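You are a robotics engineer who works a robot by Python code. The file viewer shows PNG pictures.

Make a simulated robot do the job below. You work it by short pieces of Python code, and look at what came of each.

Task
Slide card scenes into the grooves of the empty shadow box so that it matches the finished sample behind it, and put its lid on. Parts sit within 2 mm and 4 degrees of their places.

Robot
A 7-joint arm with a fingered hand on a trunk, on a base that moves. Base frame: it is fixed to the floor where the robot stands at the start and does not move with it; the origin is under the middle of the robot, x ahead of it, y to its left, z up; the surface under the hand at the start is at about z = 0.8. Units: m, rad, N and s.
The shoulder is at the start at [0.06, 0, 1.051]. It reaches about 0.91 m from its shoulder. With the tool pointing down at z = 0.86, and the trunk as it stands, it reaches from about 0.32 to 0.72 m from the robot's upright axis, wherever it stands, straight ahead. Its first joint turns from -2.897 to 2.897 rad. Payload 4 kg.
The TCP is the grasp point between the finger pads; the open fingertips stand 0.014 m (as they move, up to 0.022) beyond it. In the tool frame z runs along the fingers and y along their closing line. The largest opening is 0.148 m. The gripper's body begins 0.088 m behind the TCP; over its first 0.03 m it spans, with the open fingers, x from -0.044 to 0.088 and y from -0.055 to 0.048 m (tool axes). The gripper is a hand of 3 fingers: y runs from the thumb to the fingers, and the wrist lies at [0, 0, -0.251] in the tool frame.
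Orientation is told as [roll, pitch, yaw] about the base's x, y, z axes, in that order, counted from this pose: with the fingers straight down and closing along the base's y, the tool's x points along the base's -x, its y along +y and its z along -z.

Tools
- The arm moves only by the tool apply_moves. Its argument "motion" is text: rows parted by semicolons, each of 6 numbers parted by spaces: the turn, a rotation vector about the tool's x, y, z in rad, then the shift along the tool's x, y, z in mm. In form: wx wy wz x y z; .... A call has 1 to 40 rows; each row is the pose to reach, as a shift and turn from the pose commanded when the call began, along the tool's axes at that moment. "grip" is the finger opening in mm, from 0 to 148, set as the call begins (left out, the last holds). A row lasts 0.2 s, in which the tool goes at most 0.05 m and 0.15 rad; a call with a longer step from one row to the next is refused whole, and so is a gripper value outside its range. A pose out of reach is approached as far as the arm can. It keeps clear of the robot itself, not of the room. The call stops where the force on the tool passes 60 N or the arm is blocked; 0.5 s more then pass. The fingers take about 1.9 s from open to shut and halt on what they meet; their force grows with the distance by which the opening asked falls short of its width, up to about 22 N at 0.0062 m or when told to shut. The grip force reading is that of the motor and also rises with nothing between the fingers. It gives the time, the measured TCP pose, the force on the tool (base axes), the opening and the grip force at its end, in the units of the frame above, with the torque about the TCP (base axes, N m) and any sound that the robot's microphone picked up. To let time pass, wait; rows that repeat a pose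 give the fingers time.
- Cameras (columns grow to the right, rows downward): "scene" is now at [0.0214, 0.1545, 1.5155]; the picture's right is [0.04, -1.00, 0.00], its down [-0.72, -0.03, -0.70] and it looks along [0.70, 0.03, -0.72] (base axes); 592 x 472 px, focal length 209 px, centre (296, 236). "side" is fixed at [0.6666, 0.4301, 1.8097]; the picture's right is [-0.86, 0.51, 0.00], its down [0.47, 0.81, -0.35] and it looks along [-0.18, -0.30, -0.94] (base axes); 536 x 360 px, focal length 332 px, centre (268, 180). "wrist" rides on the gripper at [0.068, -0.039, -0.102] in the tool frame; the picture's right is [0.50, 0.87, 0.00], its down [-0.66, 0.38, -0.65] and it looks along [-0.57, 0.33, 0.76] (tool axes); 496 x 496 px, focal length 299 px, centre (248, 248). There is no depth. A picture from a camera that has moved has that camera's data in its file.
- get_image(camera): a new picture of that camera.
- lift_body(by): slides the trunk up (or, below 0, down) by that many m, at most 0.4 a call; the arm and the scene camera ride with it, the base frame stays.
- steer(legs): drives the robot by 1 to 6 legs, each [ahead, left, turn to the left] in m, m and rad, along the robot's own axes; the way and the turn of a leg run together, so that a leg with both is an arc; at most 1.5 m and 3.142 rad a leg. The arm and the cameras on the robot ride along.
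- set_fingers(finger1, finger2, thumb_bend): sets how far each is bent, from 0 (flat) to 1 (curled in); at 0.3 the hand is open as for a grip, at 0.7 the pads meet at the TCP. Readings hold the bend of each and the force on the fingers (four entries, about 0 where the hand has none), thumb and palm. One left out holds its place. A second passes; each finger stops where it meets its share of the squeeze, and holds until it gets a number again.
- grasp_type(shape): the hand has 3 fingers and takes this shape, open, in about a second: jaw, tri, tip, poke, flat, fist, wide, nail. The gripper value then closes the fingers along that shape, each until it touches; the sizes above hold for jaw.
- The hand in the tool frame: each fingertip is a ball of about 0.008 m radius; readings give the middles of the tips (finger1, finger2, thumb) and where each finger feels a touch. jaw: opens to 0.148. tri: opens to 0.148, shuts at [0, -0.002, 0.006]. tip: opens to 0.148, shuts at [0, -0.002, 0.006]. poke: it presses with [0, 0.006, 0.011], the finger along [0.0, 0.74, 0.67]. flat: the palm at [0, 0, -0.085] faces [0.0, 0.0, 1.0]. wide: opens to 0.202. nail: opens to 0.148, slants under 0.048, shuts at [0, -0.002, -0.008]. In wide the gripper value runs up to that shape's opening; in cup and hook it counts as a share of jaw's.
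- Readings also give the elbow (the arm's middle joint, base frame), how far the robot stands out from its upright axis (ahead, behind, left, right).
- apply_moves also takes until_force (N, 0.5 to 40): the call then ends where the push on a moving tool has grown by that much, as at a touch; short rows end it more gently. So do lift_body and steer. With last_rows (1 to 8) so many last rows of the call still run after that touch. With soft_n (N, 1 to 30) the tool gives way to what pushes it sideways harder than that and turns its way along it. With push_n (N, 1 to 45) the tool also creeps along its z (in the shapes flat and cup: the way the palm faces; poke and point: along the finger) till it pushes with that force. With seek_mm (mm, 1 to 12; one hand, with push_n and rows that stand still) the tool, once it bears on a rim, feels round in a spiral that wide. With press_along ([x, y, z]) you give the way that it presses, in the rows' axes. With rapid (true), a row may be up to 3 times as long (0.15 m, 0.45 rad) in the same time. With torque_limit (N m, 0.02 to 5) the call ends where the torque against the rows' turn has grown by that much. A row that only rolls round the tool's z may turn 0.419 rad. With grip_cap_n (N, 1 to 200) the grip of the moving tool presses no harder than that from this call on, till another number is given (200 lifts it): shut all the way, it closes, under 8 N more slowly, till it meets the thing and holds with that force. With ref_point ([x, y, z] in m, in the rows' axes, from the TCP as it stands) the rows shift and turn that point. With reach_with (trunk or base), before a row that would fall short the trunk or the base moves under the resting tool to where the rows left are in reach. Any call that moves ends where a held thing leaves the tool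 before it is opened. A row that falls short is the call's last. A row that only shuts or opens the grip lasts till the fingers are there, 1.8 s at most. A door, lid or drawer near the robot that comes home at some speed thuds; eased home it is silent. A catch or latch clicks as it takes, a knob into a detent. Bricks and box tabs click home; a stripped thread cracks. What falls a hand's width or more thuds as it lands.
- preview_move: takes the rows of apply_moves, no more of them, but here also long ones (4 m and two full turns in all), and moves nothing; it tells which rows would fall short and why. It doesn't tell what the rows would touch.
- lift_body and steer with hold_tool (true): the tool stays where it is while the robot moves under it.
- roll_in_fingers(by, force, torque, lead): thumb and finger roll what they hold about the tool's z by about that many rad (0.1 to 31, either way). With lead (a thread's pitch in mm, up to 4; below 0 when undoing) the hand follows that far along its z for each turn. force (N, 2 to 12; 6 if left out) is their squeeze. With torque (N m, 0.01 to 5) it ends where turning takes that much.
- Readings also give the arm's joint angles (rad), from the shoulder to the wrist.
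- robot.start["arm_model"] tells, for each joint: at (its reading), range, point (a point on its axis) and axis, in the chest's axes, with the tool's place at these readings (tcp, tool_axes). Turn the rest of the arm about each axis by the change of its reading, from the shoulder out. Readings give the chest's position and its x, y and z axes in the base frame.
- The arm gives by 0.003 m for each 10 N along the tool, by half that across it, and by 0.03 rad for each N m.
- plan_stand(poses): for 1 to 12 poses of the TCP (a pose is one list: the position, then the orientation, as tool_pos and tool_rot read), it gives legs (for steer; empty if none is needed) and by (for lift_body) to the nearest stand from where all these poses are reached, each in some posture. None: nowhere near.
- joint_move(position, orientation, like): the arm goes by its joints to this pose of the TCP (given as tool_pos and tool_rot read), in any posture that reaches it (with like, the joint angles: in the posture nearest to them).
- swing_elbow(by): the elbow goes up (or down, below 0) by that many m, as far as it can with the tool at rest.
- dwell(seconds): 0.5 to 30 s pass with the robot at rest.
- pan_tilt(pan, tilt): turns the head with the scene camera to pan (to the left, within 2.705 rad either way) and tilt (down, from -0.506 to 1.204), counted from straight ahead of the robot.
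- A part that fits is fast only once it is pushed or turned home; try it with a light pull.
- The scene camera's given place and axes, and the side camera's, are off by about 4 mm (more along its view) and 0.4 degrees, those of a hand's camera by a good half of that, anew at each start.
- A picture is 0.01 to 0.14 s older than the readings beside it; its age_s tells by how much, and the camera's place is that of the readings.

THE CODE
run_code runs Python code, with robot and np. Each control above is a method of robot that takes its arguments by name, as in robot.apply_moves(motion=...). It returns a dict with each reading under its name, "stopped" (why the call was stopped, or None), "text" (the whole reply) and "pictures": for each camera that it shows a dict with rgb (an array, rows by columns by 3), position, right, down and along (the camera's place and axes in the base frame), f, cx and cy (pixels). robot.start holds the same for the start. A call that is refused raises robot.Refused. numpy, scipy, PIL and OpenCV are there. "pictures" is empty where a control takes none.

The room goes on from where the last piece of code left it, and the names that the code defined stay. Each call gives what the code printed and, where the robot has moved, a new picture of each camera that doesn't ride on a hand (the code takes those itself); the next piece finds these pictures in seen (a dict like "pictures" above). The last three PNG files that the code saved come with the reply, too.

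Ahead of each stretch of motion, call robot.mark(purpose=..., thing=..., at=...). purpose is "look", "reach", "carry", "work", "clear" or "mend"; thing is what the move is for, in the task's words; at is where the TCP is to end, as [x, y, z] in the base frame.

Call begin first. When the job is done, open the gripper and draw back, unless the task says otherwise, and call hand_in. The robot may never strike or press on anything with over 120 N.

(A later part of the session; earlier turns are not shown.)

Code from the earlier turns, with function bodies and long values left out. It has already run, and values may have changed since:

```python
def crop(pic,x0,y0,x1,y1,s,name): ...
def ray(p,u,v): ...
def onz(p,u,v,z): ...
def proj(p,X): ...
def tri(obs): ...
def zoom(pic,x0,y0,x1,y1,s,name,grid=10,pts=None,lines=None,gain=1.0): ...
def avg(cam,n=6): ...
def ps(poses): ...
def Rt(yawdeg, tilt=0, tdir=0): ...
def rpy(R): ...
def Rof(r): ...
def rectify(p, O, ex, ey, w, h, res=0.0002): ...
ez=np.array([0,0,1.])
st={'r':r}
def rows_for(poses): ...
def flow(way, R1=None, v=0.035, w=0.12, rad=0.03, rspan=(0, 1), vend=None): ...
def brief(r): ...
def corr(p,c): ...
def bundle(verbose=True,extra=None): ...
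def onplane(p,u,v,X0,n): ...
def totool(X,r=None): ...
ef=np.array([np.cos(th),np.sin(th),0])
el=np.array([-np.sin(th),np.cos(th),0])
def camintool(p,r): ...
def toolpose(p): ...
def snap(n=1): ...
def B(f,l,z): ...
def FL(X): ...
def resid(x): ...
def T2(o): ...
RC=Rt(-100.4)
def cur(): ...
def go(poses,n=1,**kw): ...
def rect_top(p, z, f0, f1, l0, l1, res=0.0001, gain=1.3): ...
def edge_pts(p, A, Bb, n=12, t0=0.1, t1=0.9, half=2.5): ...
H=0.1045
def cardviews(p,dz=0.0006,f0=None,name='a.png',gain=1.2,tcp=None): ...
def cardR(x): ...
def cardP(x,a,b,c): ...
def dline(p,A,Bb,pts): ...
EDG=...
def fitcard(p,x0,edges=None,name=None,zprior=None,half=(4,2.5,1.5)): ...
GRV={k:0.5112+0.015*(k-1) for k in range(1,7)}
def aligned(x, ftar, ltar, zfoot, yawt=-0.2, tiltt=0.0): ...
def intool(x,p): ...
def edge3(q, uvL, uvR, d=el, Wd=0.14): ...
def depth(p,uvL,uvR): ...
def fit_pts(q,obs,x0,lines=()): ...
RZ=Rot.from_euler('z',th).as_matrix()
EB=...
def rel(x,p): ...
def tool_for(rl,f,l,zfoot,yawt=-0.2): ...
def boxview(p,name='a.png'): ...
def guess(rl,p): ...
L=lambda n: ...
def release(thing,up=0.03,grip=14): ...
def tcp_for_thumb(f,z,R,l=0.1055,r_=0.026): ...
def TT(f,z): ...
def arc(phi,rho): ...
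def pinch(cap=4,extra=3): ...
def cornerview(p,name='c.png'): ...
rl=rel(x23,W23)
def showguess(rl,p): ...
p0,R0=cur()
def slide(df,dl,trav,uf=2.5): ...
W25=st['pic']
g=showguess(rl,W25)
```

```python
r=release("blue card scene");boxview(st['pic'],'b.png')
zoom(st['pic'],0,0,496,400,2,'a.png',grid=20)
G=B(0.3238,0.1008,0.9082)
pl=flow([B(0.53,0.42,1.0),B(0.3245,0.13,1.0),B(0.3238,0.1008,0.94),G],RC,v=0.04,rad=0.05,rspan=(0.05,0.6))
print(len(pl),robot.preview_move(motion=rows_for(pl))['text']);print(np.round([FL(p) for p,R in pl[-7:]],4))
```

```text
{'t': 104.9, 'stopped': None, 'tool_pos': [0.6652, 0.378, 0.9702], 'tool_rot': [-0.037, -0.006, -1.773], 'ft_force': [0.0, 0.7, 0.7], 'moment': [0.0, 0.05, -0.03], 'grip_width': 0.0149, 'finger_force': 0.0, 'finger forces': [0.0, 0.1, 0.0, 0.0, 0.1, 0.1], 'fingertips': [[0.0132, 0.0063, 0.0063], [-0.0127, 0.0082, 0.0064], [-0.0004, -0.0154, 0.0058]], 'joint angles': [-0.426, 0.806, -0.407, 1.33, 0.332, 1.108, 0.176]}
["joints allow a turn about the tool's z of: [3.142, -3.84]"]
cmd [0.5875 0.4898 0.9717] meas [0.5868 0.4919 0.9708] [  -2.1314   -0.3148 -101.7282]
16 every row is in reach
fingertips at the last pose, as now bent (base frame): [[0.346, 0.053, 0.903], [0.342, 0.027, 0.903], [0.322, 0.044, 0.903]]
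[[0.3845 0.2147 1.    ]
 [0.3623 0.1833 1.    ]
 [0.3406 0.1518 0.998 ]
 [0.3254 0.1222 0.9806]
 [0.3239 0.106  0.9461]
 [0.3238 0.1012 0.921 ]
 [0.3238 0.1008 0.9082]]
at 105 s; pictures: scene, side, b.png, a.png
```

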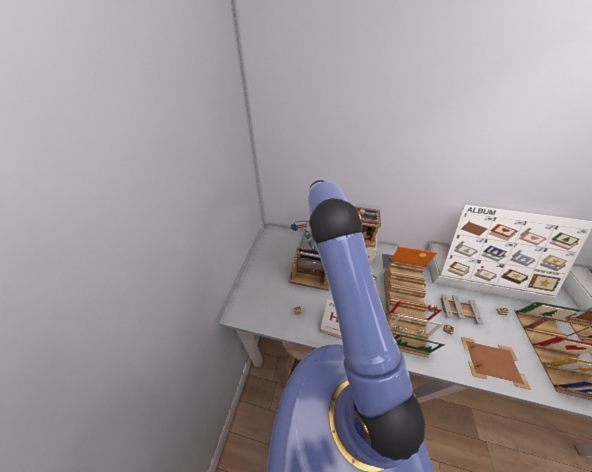

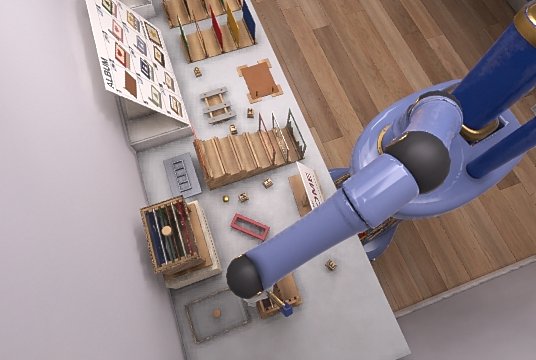

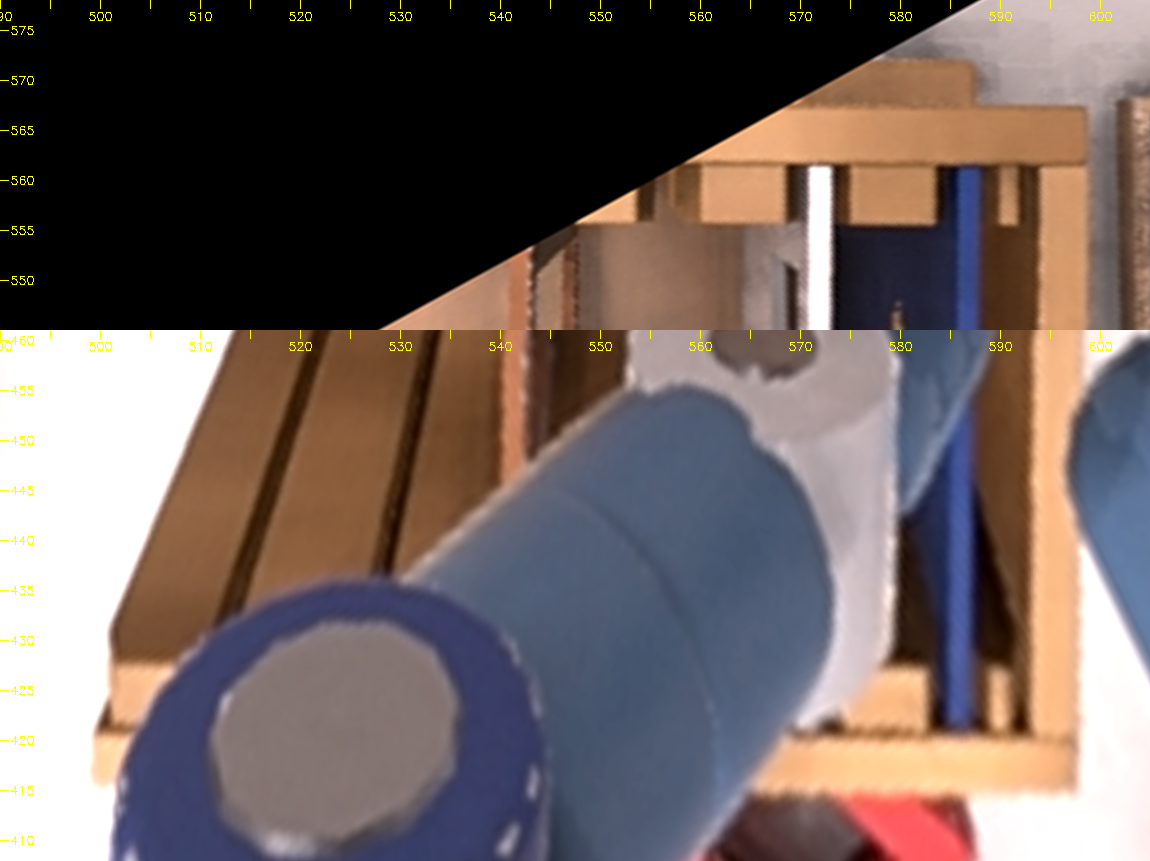

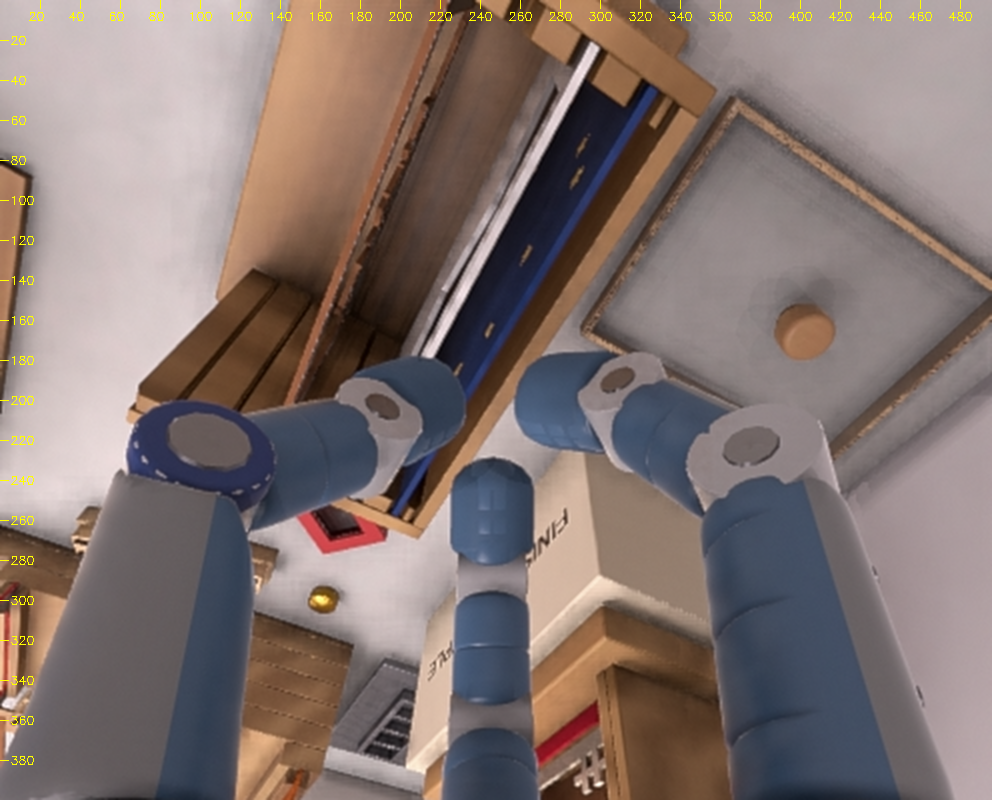

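```python
robot.mark(purpose="reach",thing="green card scene",at=G.tolist())
r=go(pl,grip=36,n=3)
W26=st['pic']
ER={'topbackL':EDG['topbackL'],'topbackR':EDG['topbackR'],'left':((-.001,.07,0),(-.001,.07,-H),0.05,0.85),'right':((-.001,-.07,0),(-.001,-.07,-H),0.05,0.5)}
zoom(W26,100,0,460,360,3,'a.png',grid=20,gain=1.1);cornerview(W26)
```

```text
{'t': 108.6, 'stopped': None, 'tool_pos': [0.3346, 0.0414, 0.9089], 'tool_rot': [-0.001, -0.002, -1.753], 'ft_force': [0.1, -0.1, -0.4], 'moment': [-0.02, -0.03, 0.0], 'grip_width': 0.0366, 'finger_force': 0.0, 'finger forces': [0.0, 0.0, 0.0, 0.0, 0.1, 0.1], 'fingertips': [[0.0222, 0.0133, 0.0067], [-0.0226, 0.0125, 0.0064], [0.0001, -0.026, 0.0061]], 'joint angles': [0.325, 0.415, -0.578, 2.37, 0.504, 0.469, -1.138]}
["joints allow a turn about the tool's z of: [4.887, -3.491]"]
cmd [0.3238 0.1008 0.9082] meas [0.3213 0.1005 0.9089] [  -0.0785   -0.0325 -100.3687]
at 109 s; pictures: scene, side, a.png, c.png
```

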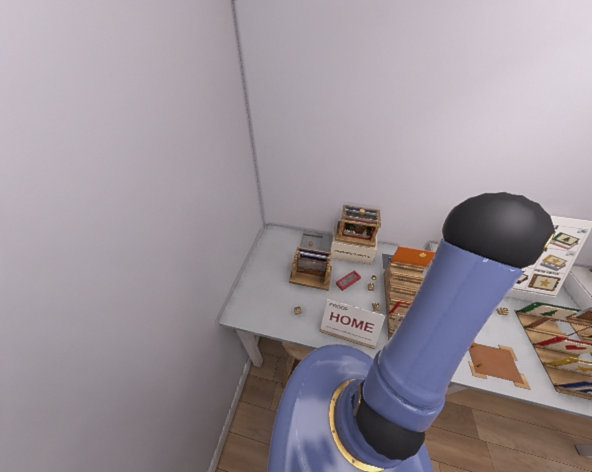

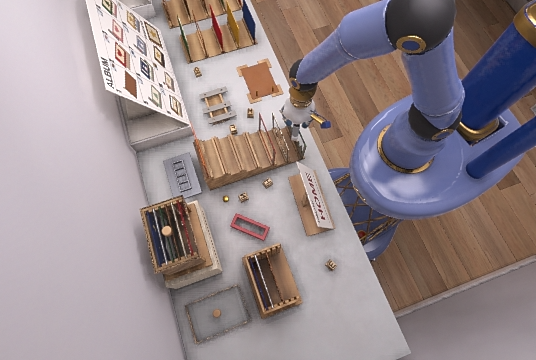

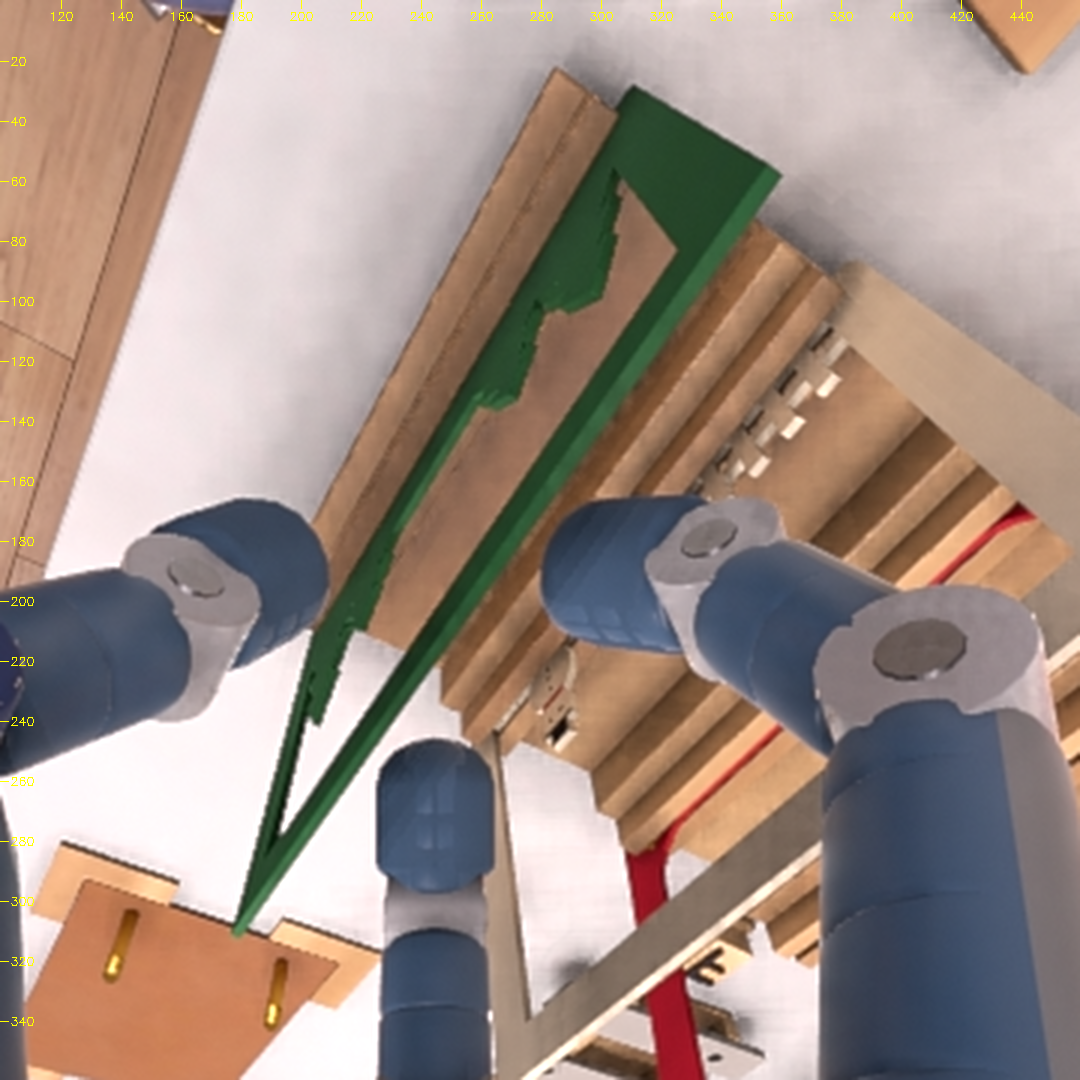

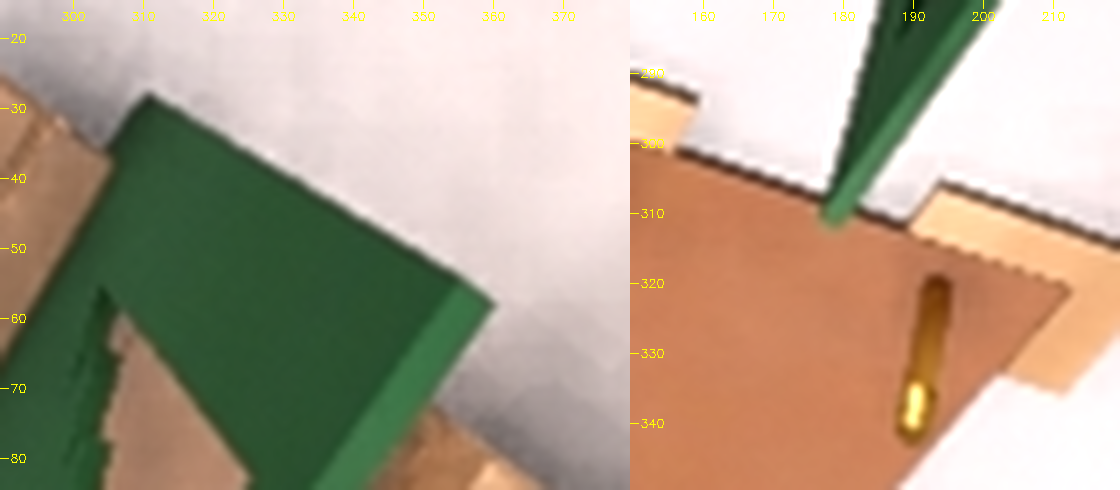

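```python
d=depth(W26,(360.3,58.3),(179.5,312.7));print(d)
def pinch_to(d,back,ztop=0.3,cap=4):
    # d: back top edge in the tool frame (mm); back: how far the top is to be pushed back (mm)
    p0,R0=cur();sh=np.array([d[0],d[1]-1+back+2.0,d[2]-ztop])/1000;print('shift',sh*1000)
    pl=[(p0+R0@sh*a,R0) for a in (0.5,1)]+[(p0+R0@sh,R0)]*8
    r=go(pl,grip=0,grip_cap_n=cap,n=3);ff=r['finger forces']
    if min(ff[0],ff[1],ff[4])<2.0:
        r=robot.dwell(seconds=0.5);st['r']=r;brief(r);st['pic']=snap(3)
    return r
r=pinch_to(d,3.5)
W27=st['pic'];zoom(W27,100,0,460,360,3,'a.png',grid=20,gain=1.1);cornerview(W27)
```

```text
[ 1.239  -2.3157  0.3266]
shift [1.239  2.1843 0.0266]
{'t': 110.6, 'stopped': None, 'tool_pos': [0.3391, 0.0417, 0.9091], 'tool_rot': [0.001, -0.002, -1.754], 'ft_force': [0.4, 0.3, -0.6], 'moment': [0.02, 0.04, 0.01], 'grip_width': 0.001, 'finger_force': 4.3, 'finger forces': [4.1, 4.2, 0.0, 0.0, 5.3, 0.0], 'fingertips': [[0.007, 0.0043, 0.0061], [-0.0069, 0.0048, 0.0064], [-0.0008, -0.0092, 0.0058]], 'joint angles': [0.314, 0.415, -0.578, 2.367, 0.503, 0.473, -1.124]}
['mean force: [0.25, 0.0, 0.14]', 'touch: [[0.0036, 0.0011, 0.0066], [-0.0035, 0.0013, 0.0058], [-0.0004, -0.0028, 0.006]]', "joints allow a turn about the tool's z of: [4.712, -3.491]"]
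cmd [0.326  0.102  0.9082] meas [0.3252 0.1019 0.9093] [   0.0189   -0.0815 -100.5006]
at 111 s; pictures: scene, side, a.png, c.png
```

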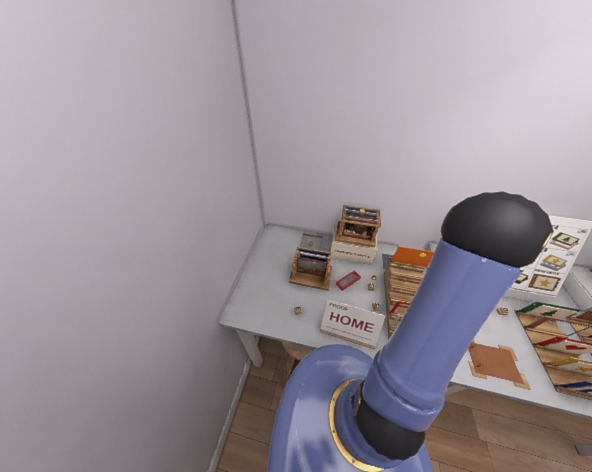

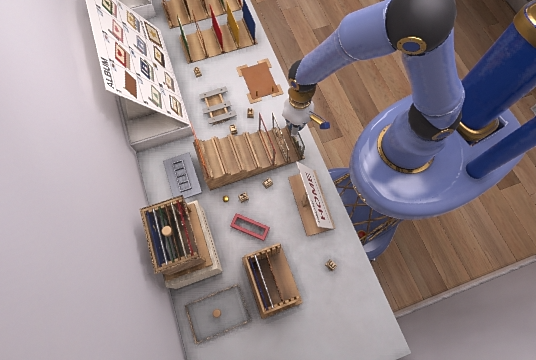

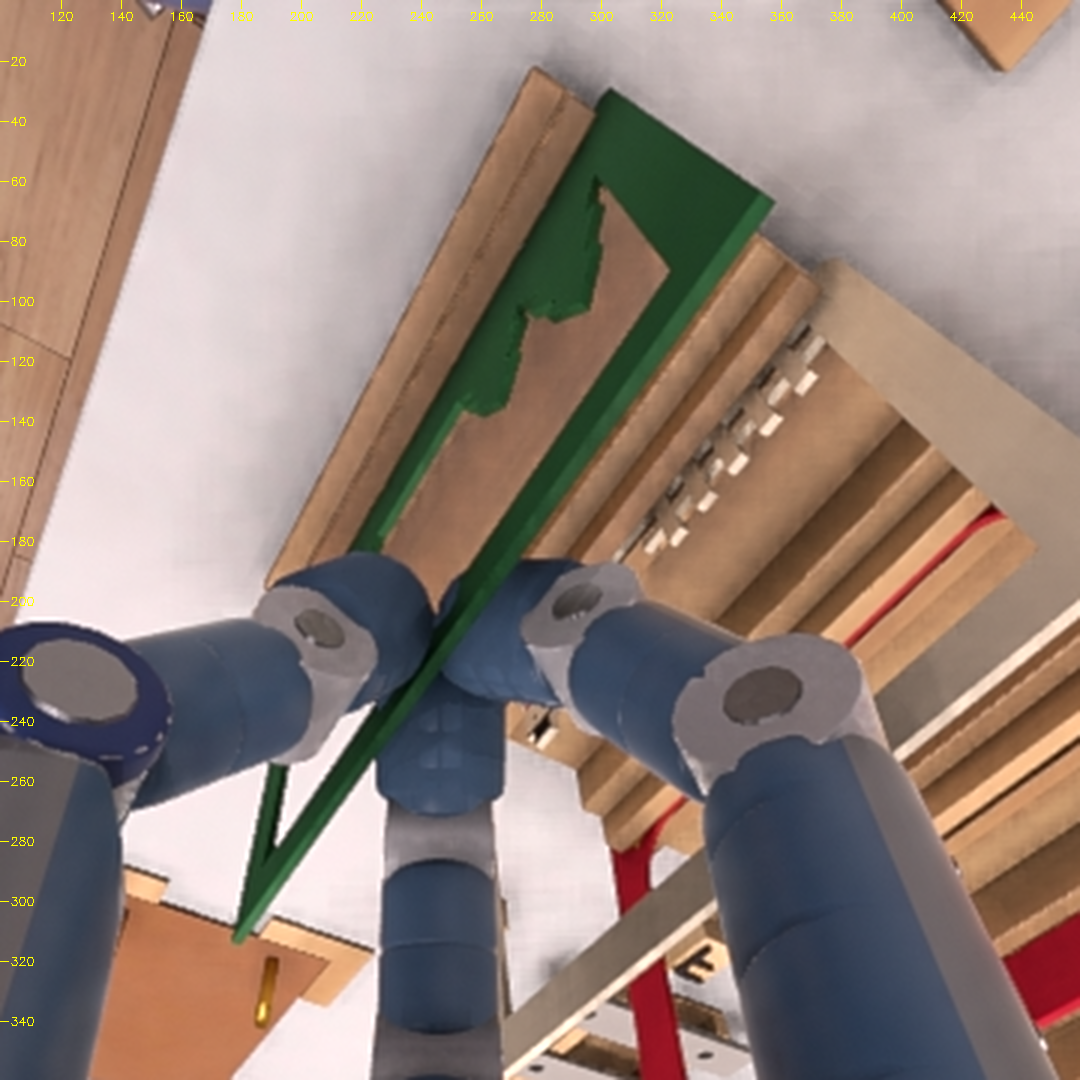

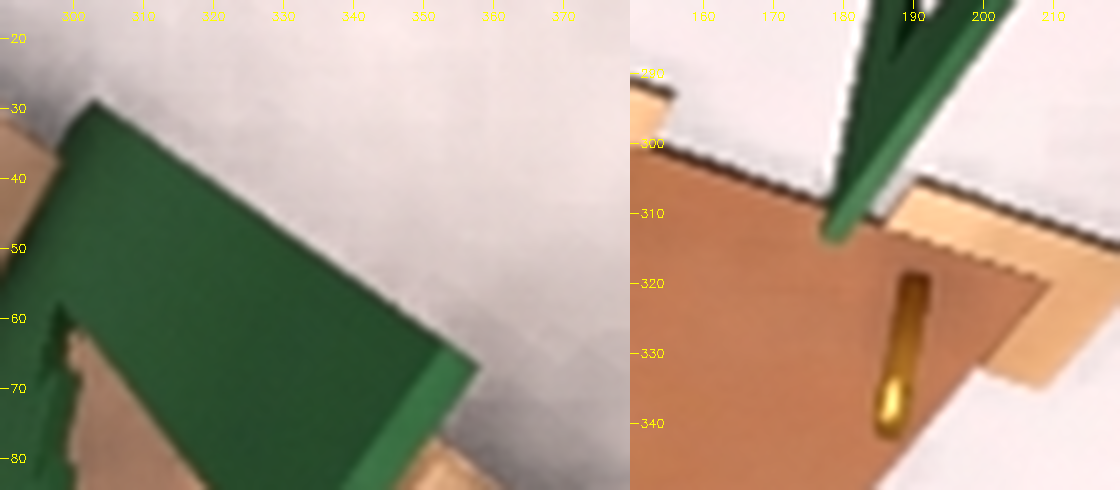

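```python
def flow_from(start,*a,**k):
    keep=st['cmd'];st['cmd']=start
    try:return flow(*a,**k)
    finally:st['cmd']=keep
def carry(thing,k,way):
    p0,R0=cur()
    robot.mark(purpose="carry",thing=thing,at=B(GRV[k]+0.002,0.4905,0.932).tolist())
    pre=[(p0+a*ez,R0) for a in (0.002,0.005,0.009,0.014)]
    pT=B(GRV[k]+0.0018,0.4905,1.044)
    pl=pre+flow_from(pre[-1],way+[pT],Rt(-100.6),v=0.024,rad=0.06,rspan=(0.2,0.9))
    print(len(pl),robot.preview_move(motion=rows_for(pl))['text'].split('\n')[0]);
    r=go(pl,n=4);return r
p0,R0=cur()
r=carry("green card scene",4,[B(0.327,0.102,1.062),B(0.45,0.33,1.06)])
W28=st['pic'];boxview(W28)
rl0=(np.array([0,-0.002,0.0003]),Rt(-100.4).T@RZ)
x28=fitcard(W28,guess(rl0,W28),edges=EB,name='b.png',zprior=0.001,half=(5,3,2,1.5))
```

```text
30 every row is in reach
{'t': 117.1, 'stopped': None, 'tool_pos': [0.6372, 0.3823, 1.0435], 'tool_rot': [-0.001, -0.004, -1.754], 'ft_force': [-0.5, -0.2, 0.2], 'moment': [0.0, 0.05, 0.0], 'grip_width': 0.0011, 'finger_force': 3.6, 'finger forces': [4.7, 4.1, 0.0, 0.0, 5.5, 0.0], 'fingertips': [[0.0061, 0.0038, 0.0064], [-0.0069, 0.0048, 0.0064], [-0.0008, -0.0092, 0.0058]], 'joint angles': [-0.442, 0.6, -0.356, 1.436, 0.216, 1.147, 0.236]}
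['touch: [[0.0038, 0.0006, 0.0052], [-0.0045, 0.0013, 0.0067], [-0.0009, -0.0042, 0.0058]]', "joints allow a turn about the tool's z of: [3.316, -4.014]"]
cmd [0.558  0.4905 1.044 ] meas [0.5572 0.4908 1.0436] [  -0.1906   -0.1392 -100.5023]
card top [0.5543 0.4897 1.0421] yaw,tilt,roll [-0.0371 -0.966  -0.4268] sd [0.1065 0.0984 0.3184 0.0575 0.0566 0.094 ] {'topbackL': 0.75, 'topbackR': 0.46, 'left': 0.67, 'right': 0.14, 'bottom': 0.19}
 foot L [0.5562 0.559  0.9371] foot R [0.556  0.419  0.9382]
at 117 s; pictures: scene, side, a.png, b.png
```

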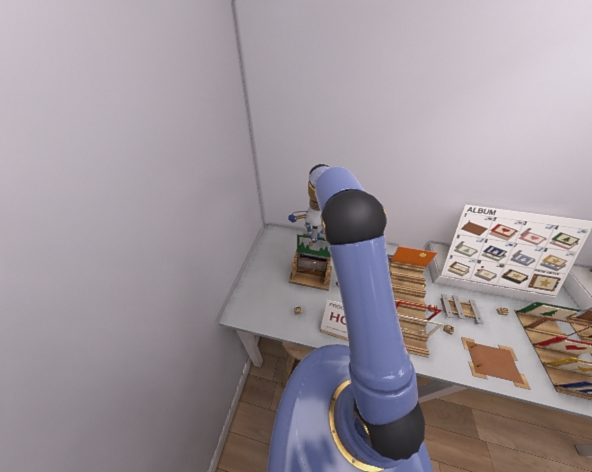

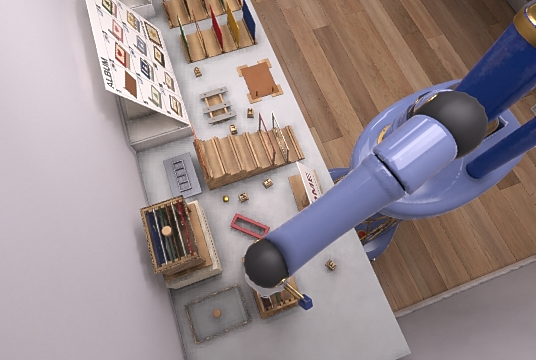

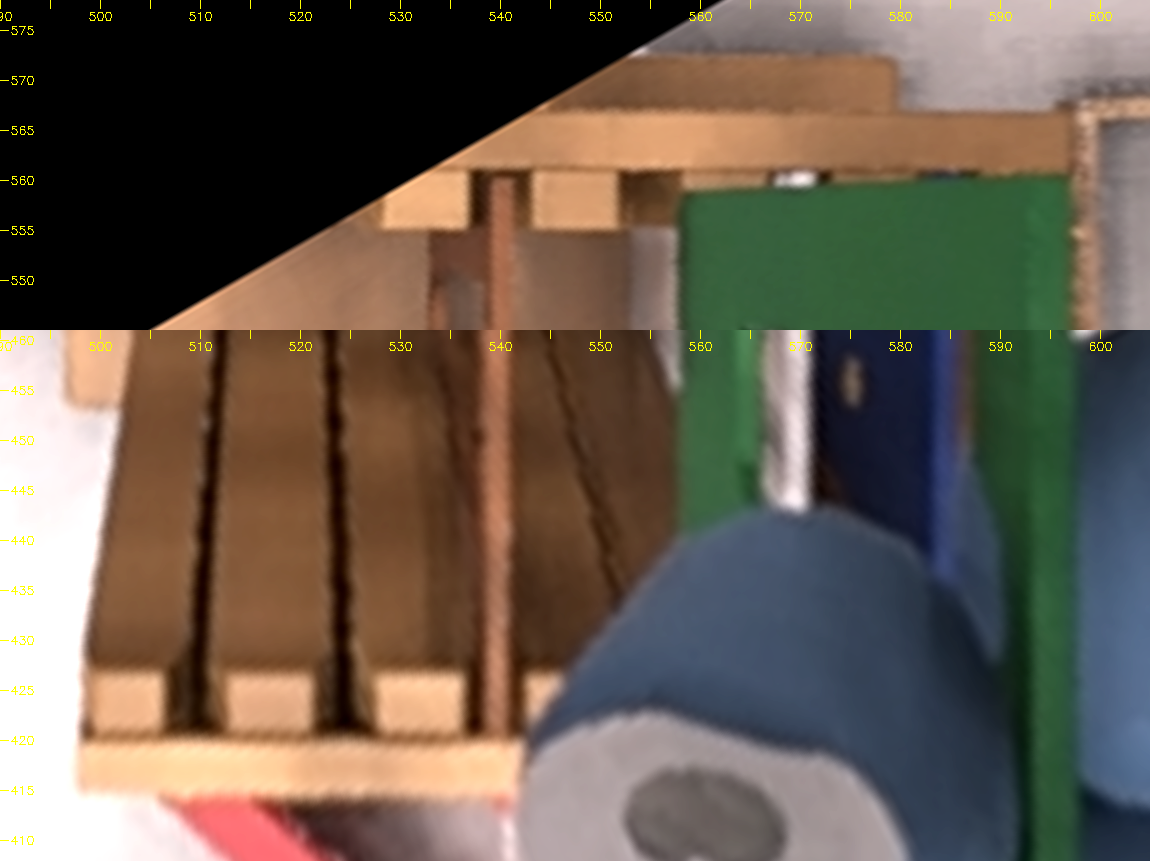

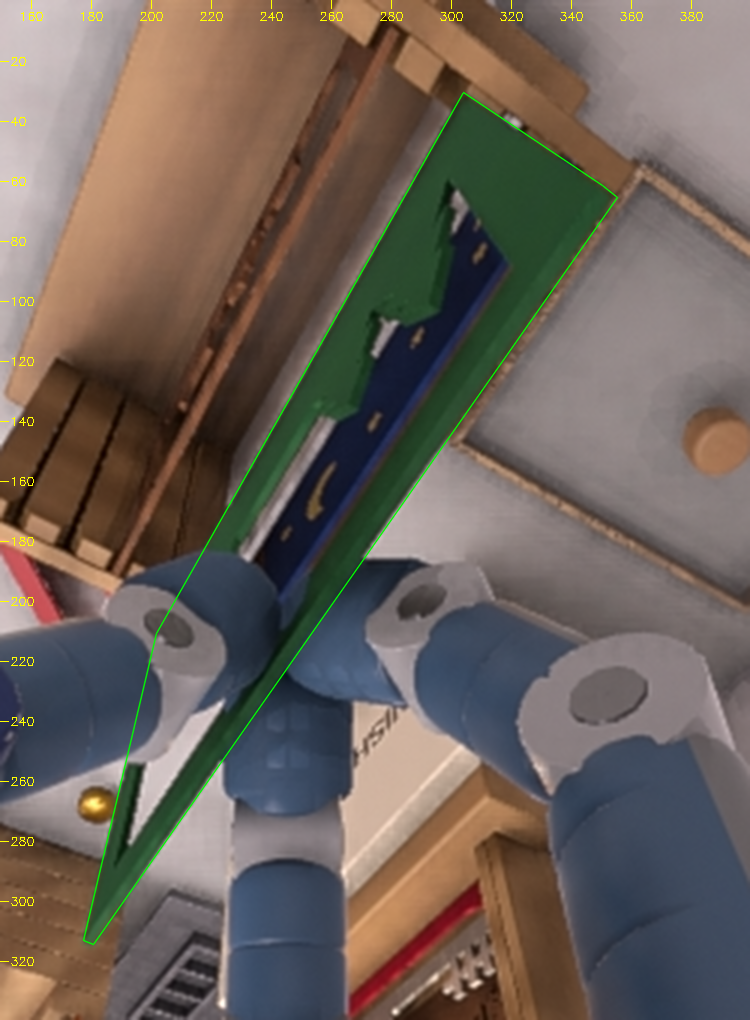

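```python
pT,RT=aligned(x28,0.5548,0.4904,0.9262,yawt=-0.25)
print(FL(pT),np.degrees(rpy(RT)))
r=go(flow([pT],RT,v=0.007),n=3)
W29=st['pic'];boxview(W29)
rl=rel(x28,W28)
x29=fitcard(W29,showguess(rl,W29),edges=EB,zprior=0.0005,half=(2,1.5))
```

```text
[0.5585 0.4911 1.0325] [  -0.9672    0.4241 -100.8128]
{'t': 117.8, 'stopped': None, 'tool_pos': [0.638, 0.384, 1.0322], 'tool_rot': [-0.013, 0.005, -1.753], 'ft_force': [0.2, -0.1, 0.2], 'moment': [-0.04, -0.01, 0.01], 'grip_width': 0.0011, 'finger_force': 3.7, 'finger forces': [4.6, 3.9, 0.0, 0.0, 5.5, 0.0], 'fingertips': [[0.0061, 0.0038, 0.0064], [-0.0069, 0.0048, 0.0064], [-0.0008, -0.0092, 0.0058]], 'joint angles': [-0.431, 0.62, -0.346, 1.438, 0.23, 1.131, 0.229]}
['touch: [[0.0038, -0.0003, 0.0057], [-0.004, 0.0007, 0.0056], [0.0001, -0.0037, 0.0056]]', "joints allow a turn about the tool's z of: [3.142, -4.014]"]
cmd [0.5585 0.4911 1.0325] meas [0.558  0.4928 1.0326] [  -0.6854    0.3141 -100.4765]
rigid [0.5555 0.4919 1.0314] [-0.0163 -0.4716  0.027 ] [0.5563 0.5619 0.9269] [0.5563 0.4219 0.9269]
card top [0.5553 0.4918 1.0314] yaw,tilt,roll [ 0.103  -0.6235  0.0345] sd [0.0774 0.0682 0.2548 0.04   0.0449 0.074 ] {'topbackL': 0.08, 'topbackR': 0.56, 'left': 0.03, 'right': 0.06, 'bottom': 0.35}
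 foot L [0.5563 0.5619 0.927 ] foot R [0.5566 0.4219 0.9269]
at 118 s; pictures: scene, side, a.png
```

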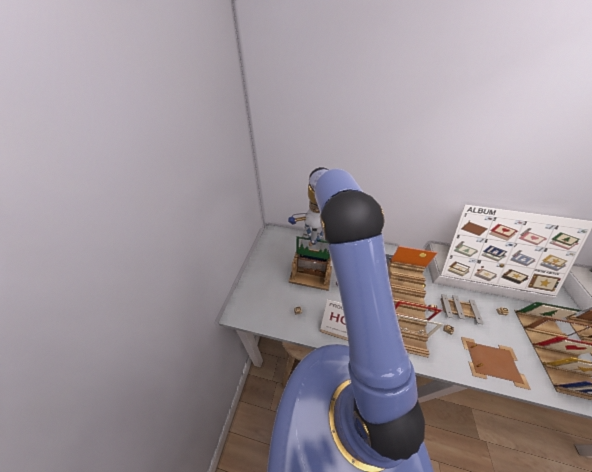

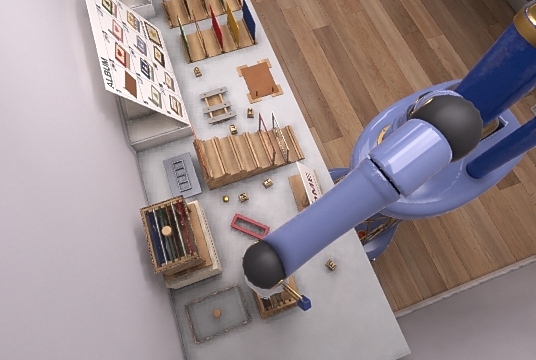

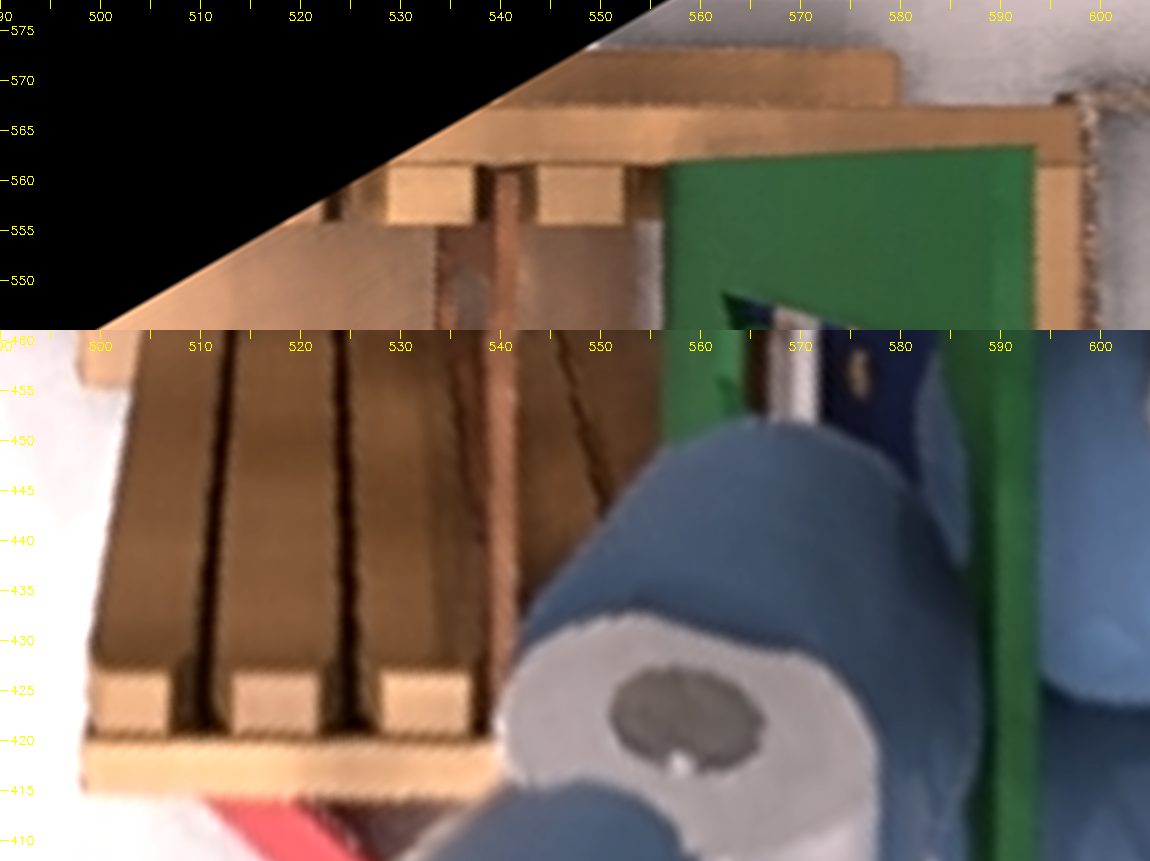

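```python
p0,R0=cur()
robot.mark(purpose="work",thing="green card scene",at=(p0-0.095*ez).tolist())
r=slide(-0.0004,-0.001,0.095,uf=3.5)
zoom(st['pic'],0,0,496,400,2,'a.png',grid=20)
```

```text
{'t': 122.4, 'stopped': None, 'tool_pos': [0.6371, 0.3828, 0.9369], 'tool_rot': [-0.018, 0.004, -1.76], 'ft_force': [-0.6, 0.0, -0.2], 'moment': [0.0, 0.01, -0.01], 'grip_width': 0.001, 'finger_force': 4.0, 'finger forces': [4.9, 4.2, 0.0, 0.1, 5.8, 0.1], 'fingertips': [[0.0061, 0.0038, 0.0064], [-0.0069, 0.0042, 0.006], [-0.0008, -0.0092, 0.0058]], 'joint angles': [-0.403, 0.752, -0.302, 1.524, 0.271, 0.922, 0.197]}
['touch: [[0.0039, 0.0005, 0.0061], [-0.004, 0.0015, 0.0065], [-0.0001, -0.0041, 0.0065]]', "joints allow a turn about the tool's z of: [3.316, -4.014]"]
cmd [0.5581 0.4901 0.9375] meas [0.5572 0.4912 0.9371] [  -0.9863    0.1961 -100.697 ]
at 122 s; pictures: scene, side, a.png
```

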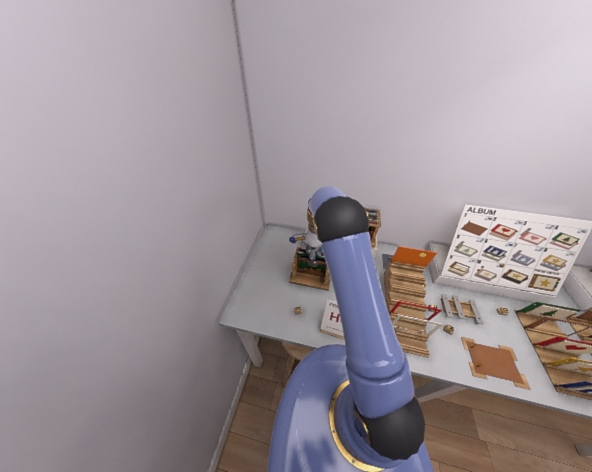

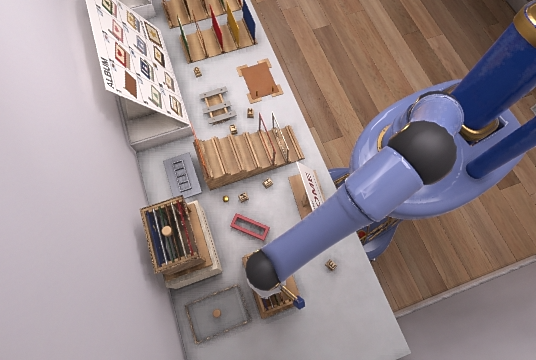

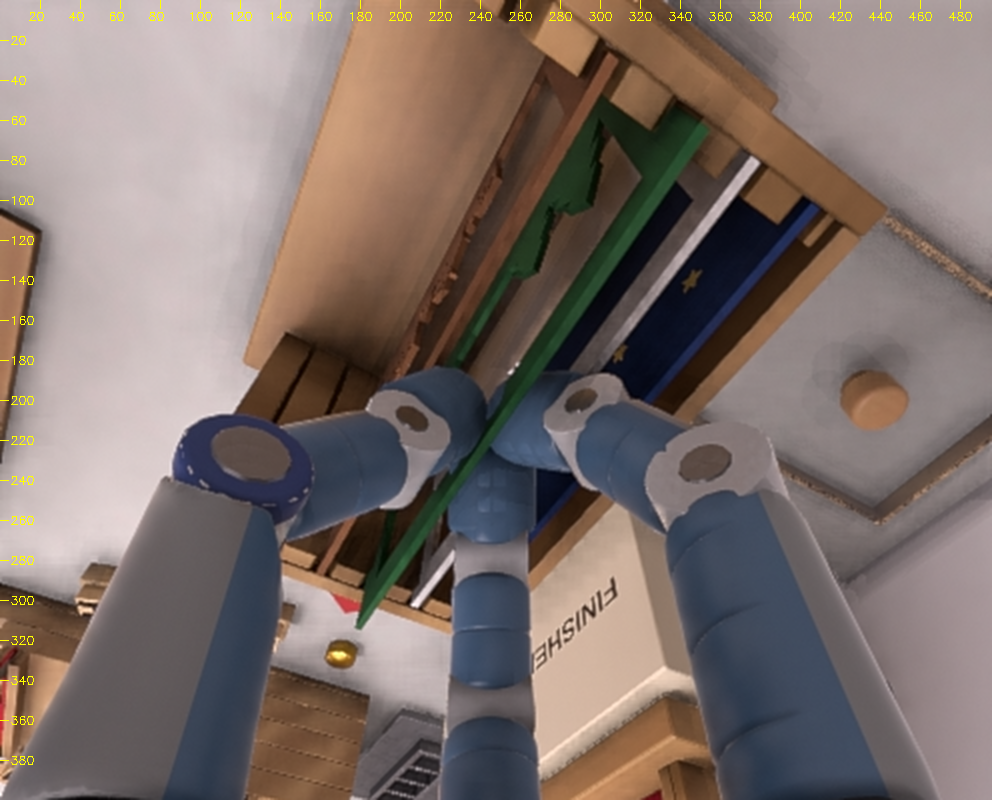

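```python
r=release("green card scene");boxview(st['pic'],'b.png')
G=B(0.379,0.1012,0.9243)
robot.mark(purpose="reach",thing="cream card scene",at=G.tolist())
pl=flow([B(0.52,0.42,1.0),B(0.380,0.13,1.01),B(0.379,0.1012,0.955),G],RC,v=0.04,rad=0.05,rspan=(0.05,0.6))
print(len(pl),robot.preview_move(motion=rows_for(pl))['text'].split('\n')[0])
r=go(pl,grip=36,n=3)
W30=st['pic'];zoom(W30,100,0,460,360,3,'a.png',grid=20,gain=1.0);cornerview(W30)
```

```text
{'t': 124.7, 'stopped': None, 'tool_pos': [0.6378, 0.3818, 0.967], 'tool_rot': [-0.016, 0.006, -1.758], 'ft_force': [0.6, 0.3, 0.6], 'moment': [0.01, -0.01, 0.01], 'grip_width': 0.0147, 'finger_force': 0.0, 'finger forces': [0.0, 0.0, 0.0, 0.0, 0.1, 0.0], 'fingertips': [[0.0132, 0.0081, 0.0057], [-0.0131, 0.0083, 0.0059], [0.0002, -0.0154, 0.0063]], 'joint angles': [-0.408, 0.702, -0.312, 1.51, 0.253, 0.983, 0.209]}
["joints allow a turn about the tool's z of: [3.316, -4.014]"]
cmd [0.5581 0.4901 0.9675] meas [0.5581 0.4908 0.9668] [  -0.9663    0.2651 -100.699 ]
15 every row is in reach
{'t': 128.2, 'stopped': None, 'tool_pos': [0.392, 0.031, 0.9245], 'tool_rot': [-0.003, -0.003, -1.751], 'ft_force': [-0.2, 0.2, -0.3], 'moment': [-0.02, -0.02, 0.0], 'grip_width': 0.0365, 'finger_force': 0.0, 'finger forces': [0.1, 0.1, 0.0, 0.0, 0.0, 0.0], 'fingertips': [[0.0229, 0.0126, 0.0058], [-0.0223, 0.0133, 0.0066], [0.0004, -0.0257, 0.006]], 'joint angles': [0.311, 0.438, -0.494, 2.208, 0.37, 0.574, -0.901]}
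["joints allow a turn about the tool's z of: [4.538, -3.491]"]
cmd [0.379  0.1012 0.9243] meas [0.3792 0.1021 0.9249] [  -0.0469   -0.1872 -100.3007]
at 128 s; pictures: scene, side, b.png, a.png, c.png
```

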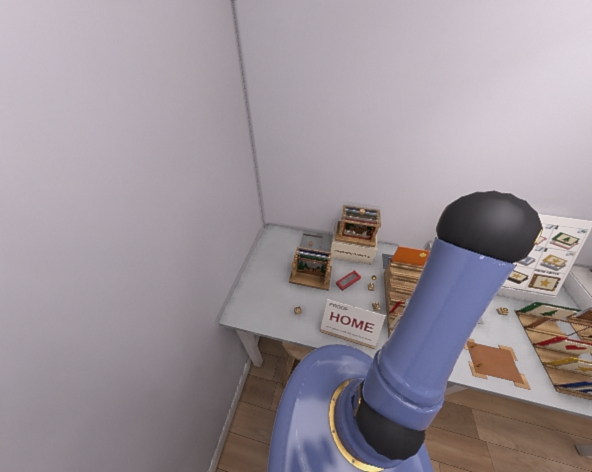

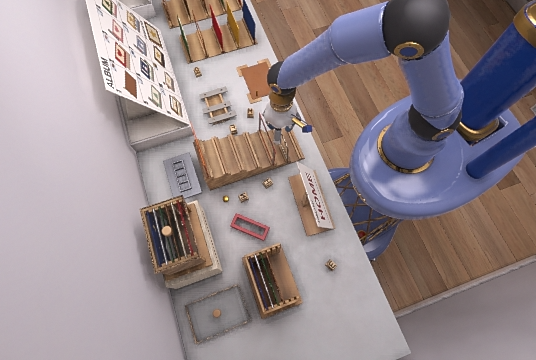

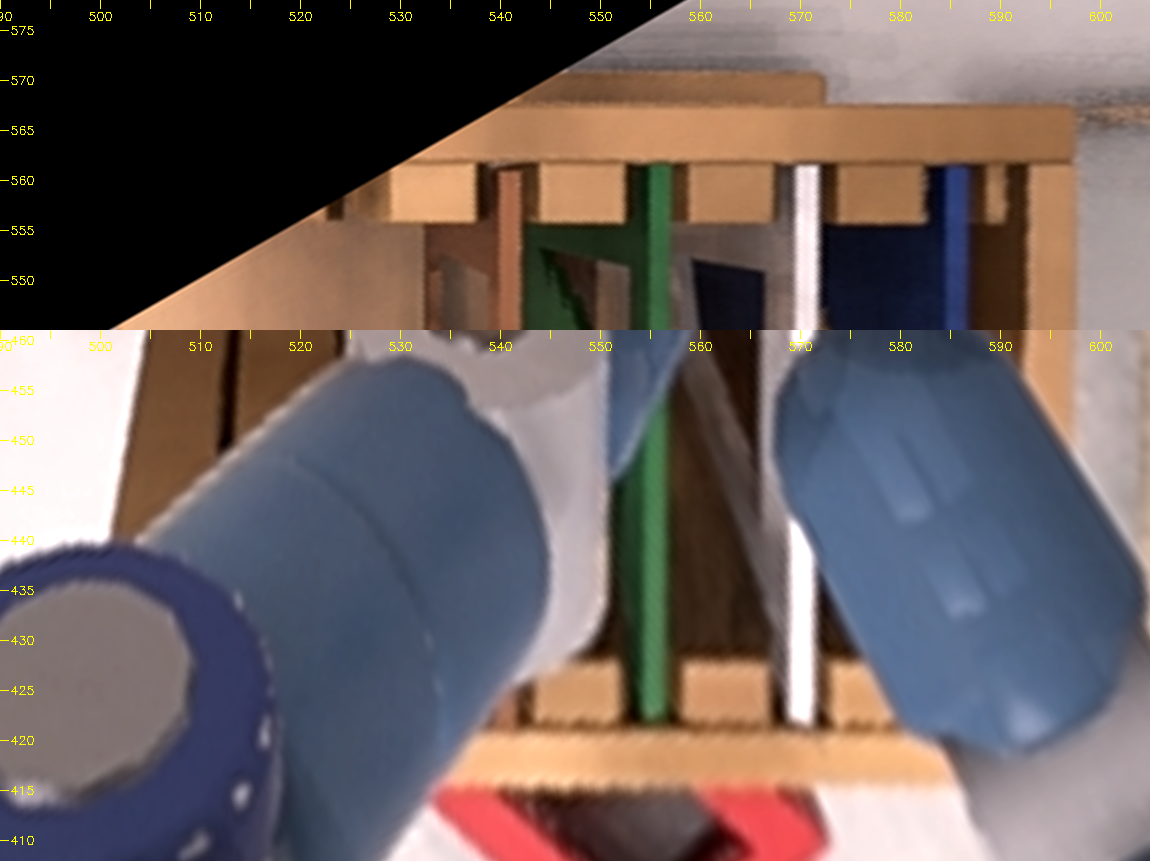

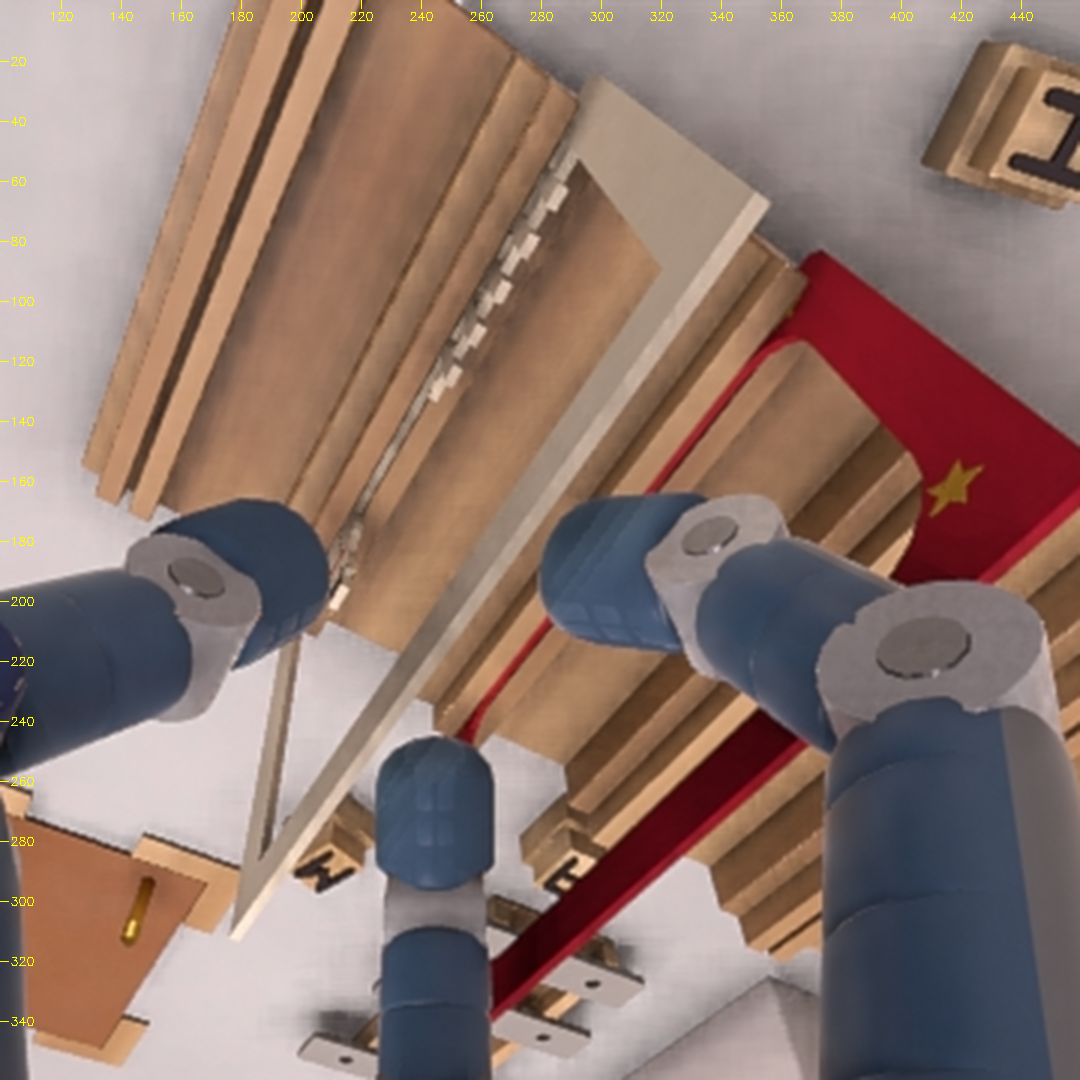

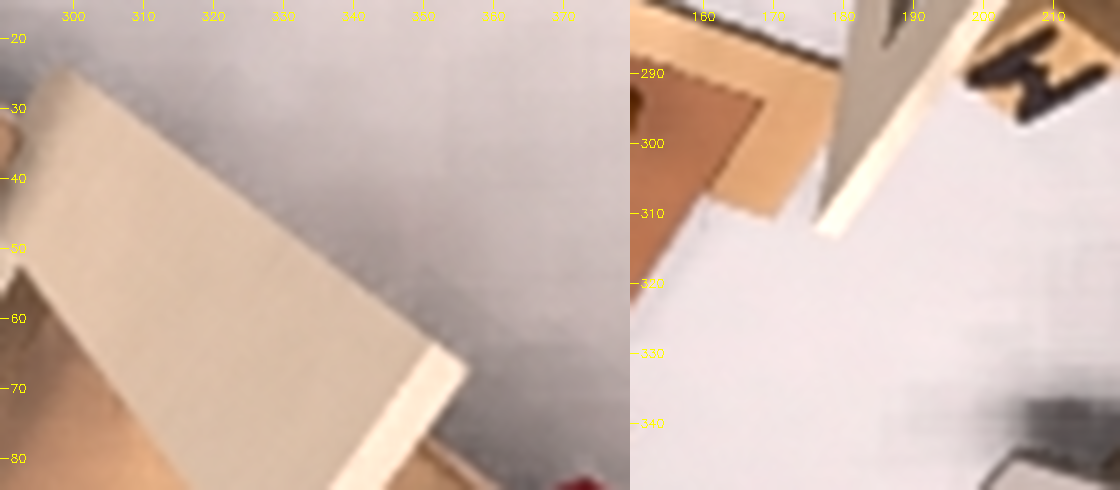

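```python
d=depth(W30,(356.5,67.3),(178.7,313.7));print(d)
r=pinch_to(d,-3.5)
W31=st['pic'];zoom(W31,100,0,460,360,3,'a.png',grid=20,gain=1.0);cornerview(W31)
```

```text
[-1.0042 -1.7494  1.0712]
shift [-1.0042 -4.2494  0.7712]
{'t': 130.3, 'stopped': None, 'tool_pos': [0.3877, 0.0323, 0.9237], 'tool_rot': [-0.003, -0.003, -1.751], 'ft_force': [0.3, 0.3, -0.1], 'moment': [-0.02, -0.02, -0.02], 'grip_width': 0.004, 'finger_force': 4.3, 'finger forces': [0.0, 0.0, 0.0, 0.0, 3.6, 0.1], 'fingertips': [[0.0058, 0.0043, 0.0054], [-0.0063, 0.0036, 0.0065], [0.0, -0.0101, 0.0051]], 'joint angles': [0.318, 0.433, -0.492, 2.218, 0.37, 0.567, -0.909]}
['mean force: [-0.02, -0.14, 0.19]', 'touch: [-, -, [-0.0002, -0.0051, 0.0059]]', "joints allow a turn about the tool's z of: [4.538, -3.491]"]
cmd [0.3748 0.1002 0.9235] meas [0.375  0.1013 0.9242] [  -0.0565   -0.2574 -100.2367]
{'t': 130.8, 'stopped': None, 'tool_pos': [0.3877, 0.0323, 0.9237], 'tool_rot': [-0.003, -0.003, -1.751], 'ft_force': [-0.2, -0.1, -0.5], 'moment': [0.0, -0.01, 0.03], 'grip_width': 0.0034, 'finger_force': 3.8, 'finger forces': [4.0, 0.0, 0.1, 0.1, 3.9, 0.0], 'fingertips': [[0.0061, 0.0039, 0.0053], [-0.0063, 0.0036, 0.0065], [0.0, -0.0101, 0.0051]], 'joint angles': [0.318, 0.433, -0.492, 2.218, 0.37, 0.567, -0.909]}
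['mean force: [0.32, -0.12, 0.18]', 'touch: [[0.0024, 0.0008, 0.005], -, [-0.0005, -0.0037, 0.0067]]']
at 131 s; pictures: scene, side, a.png, c.png
```

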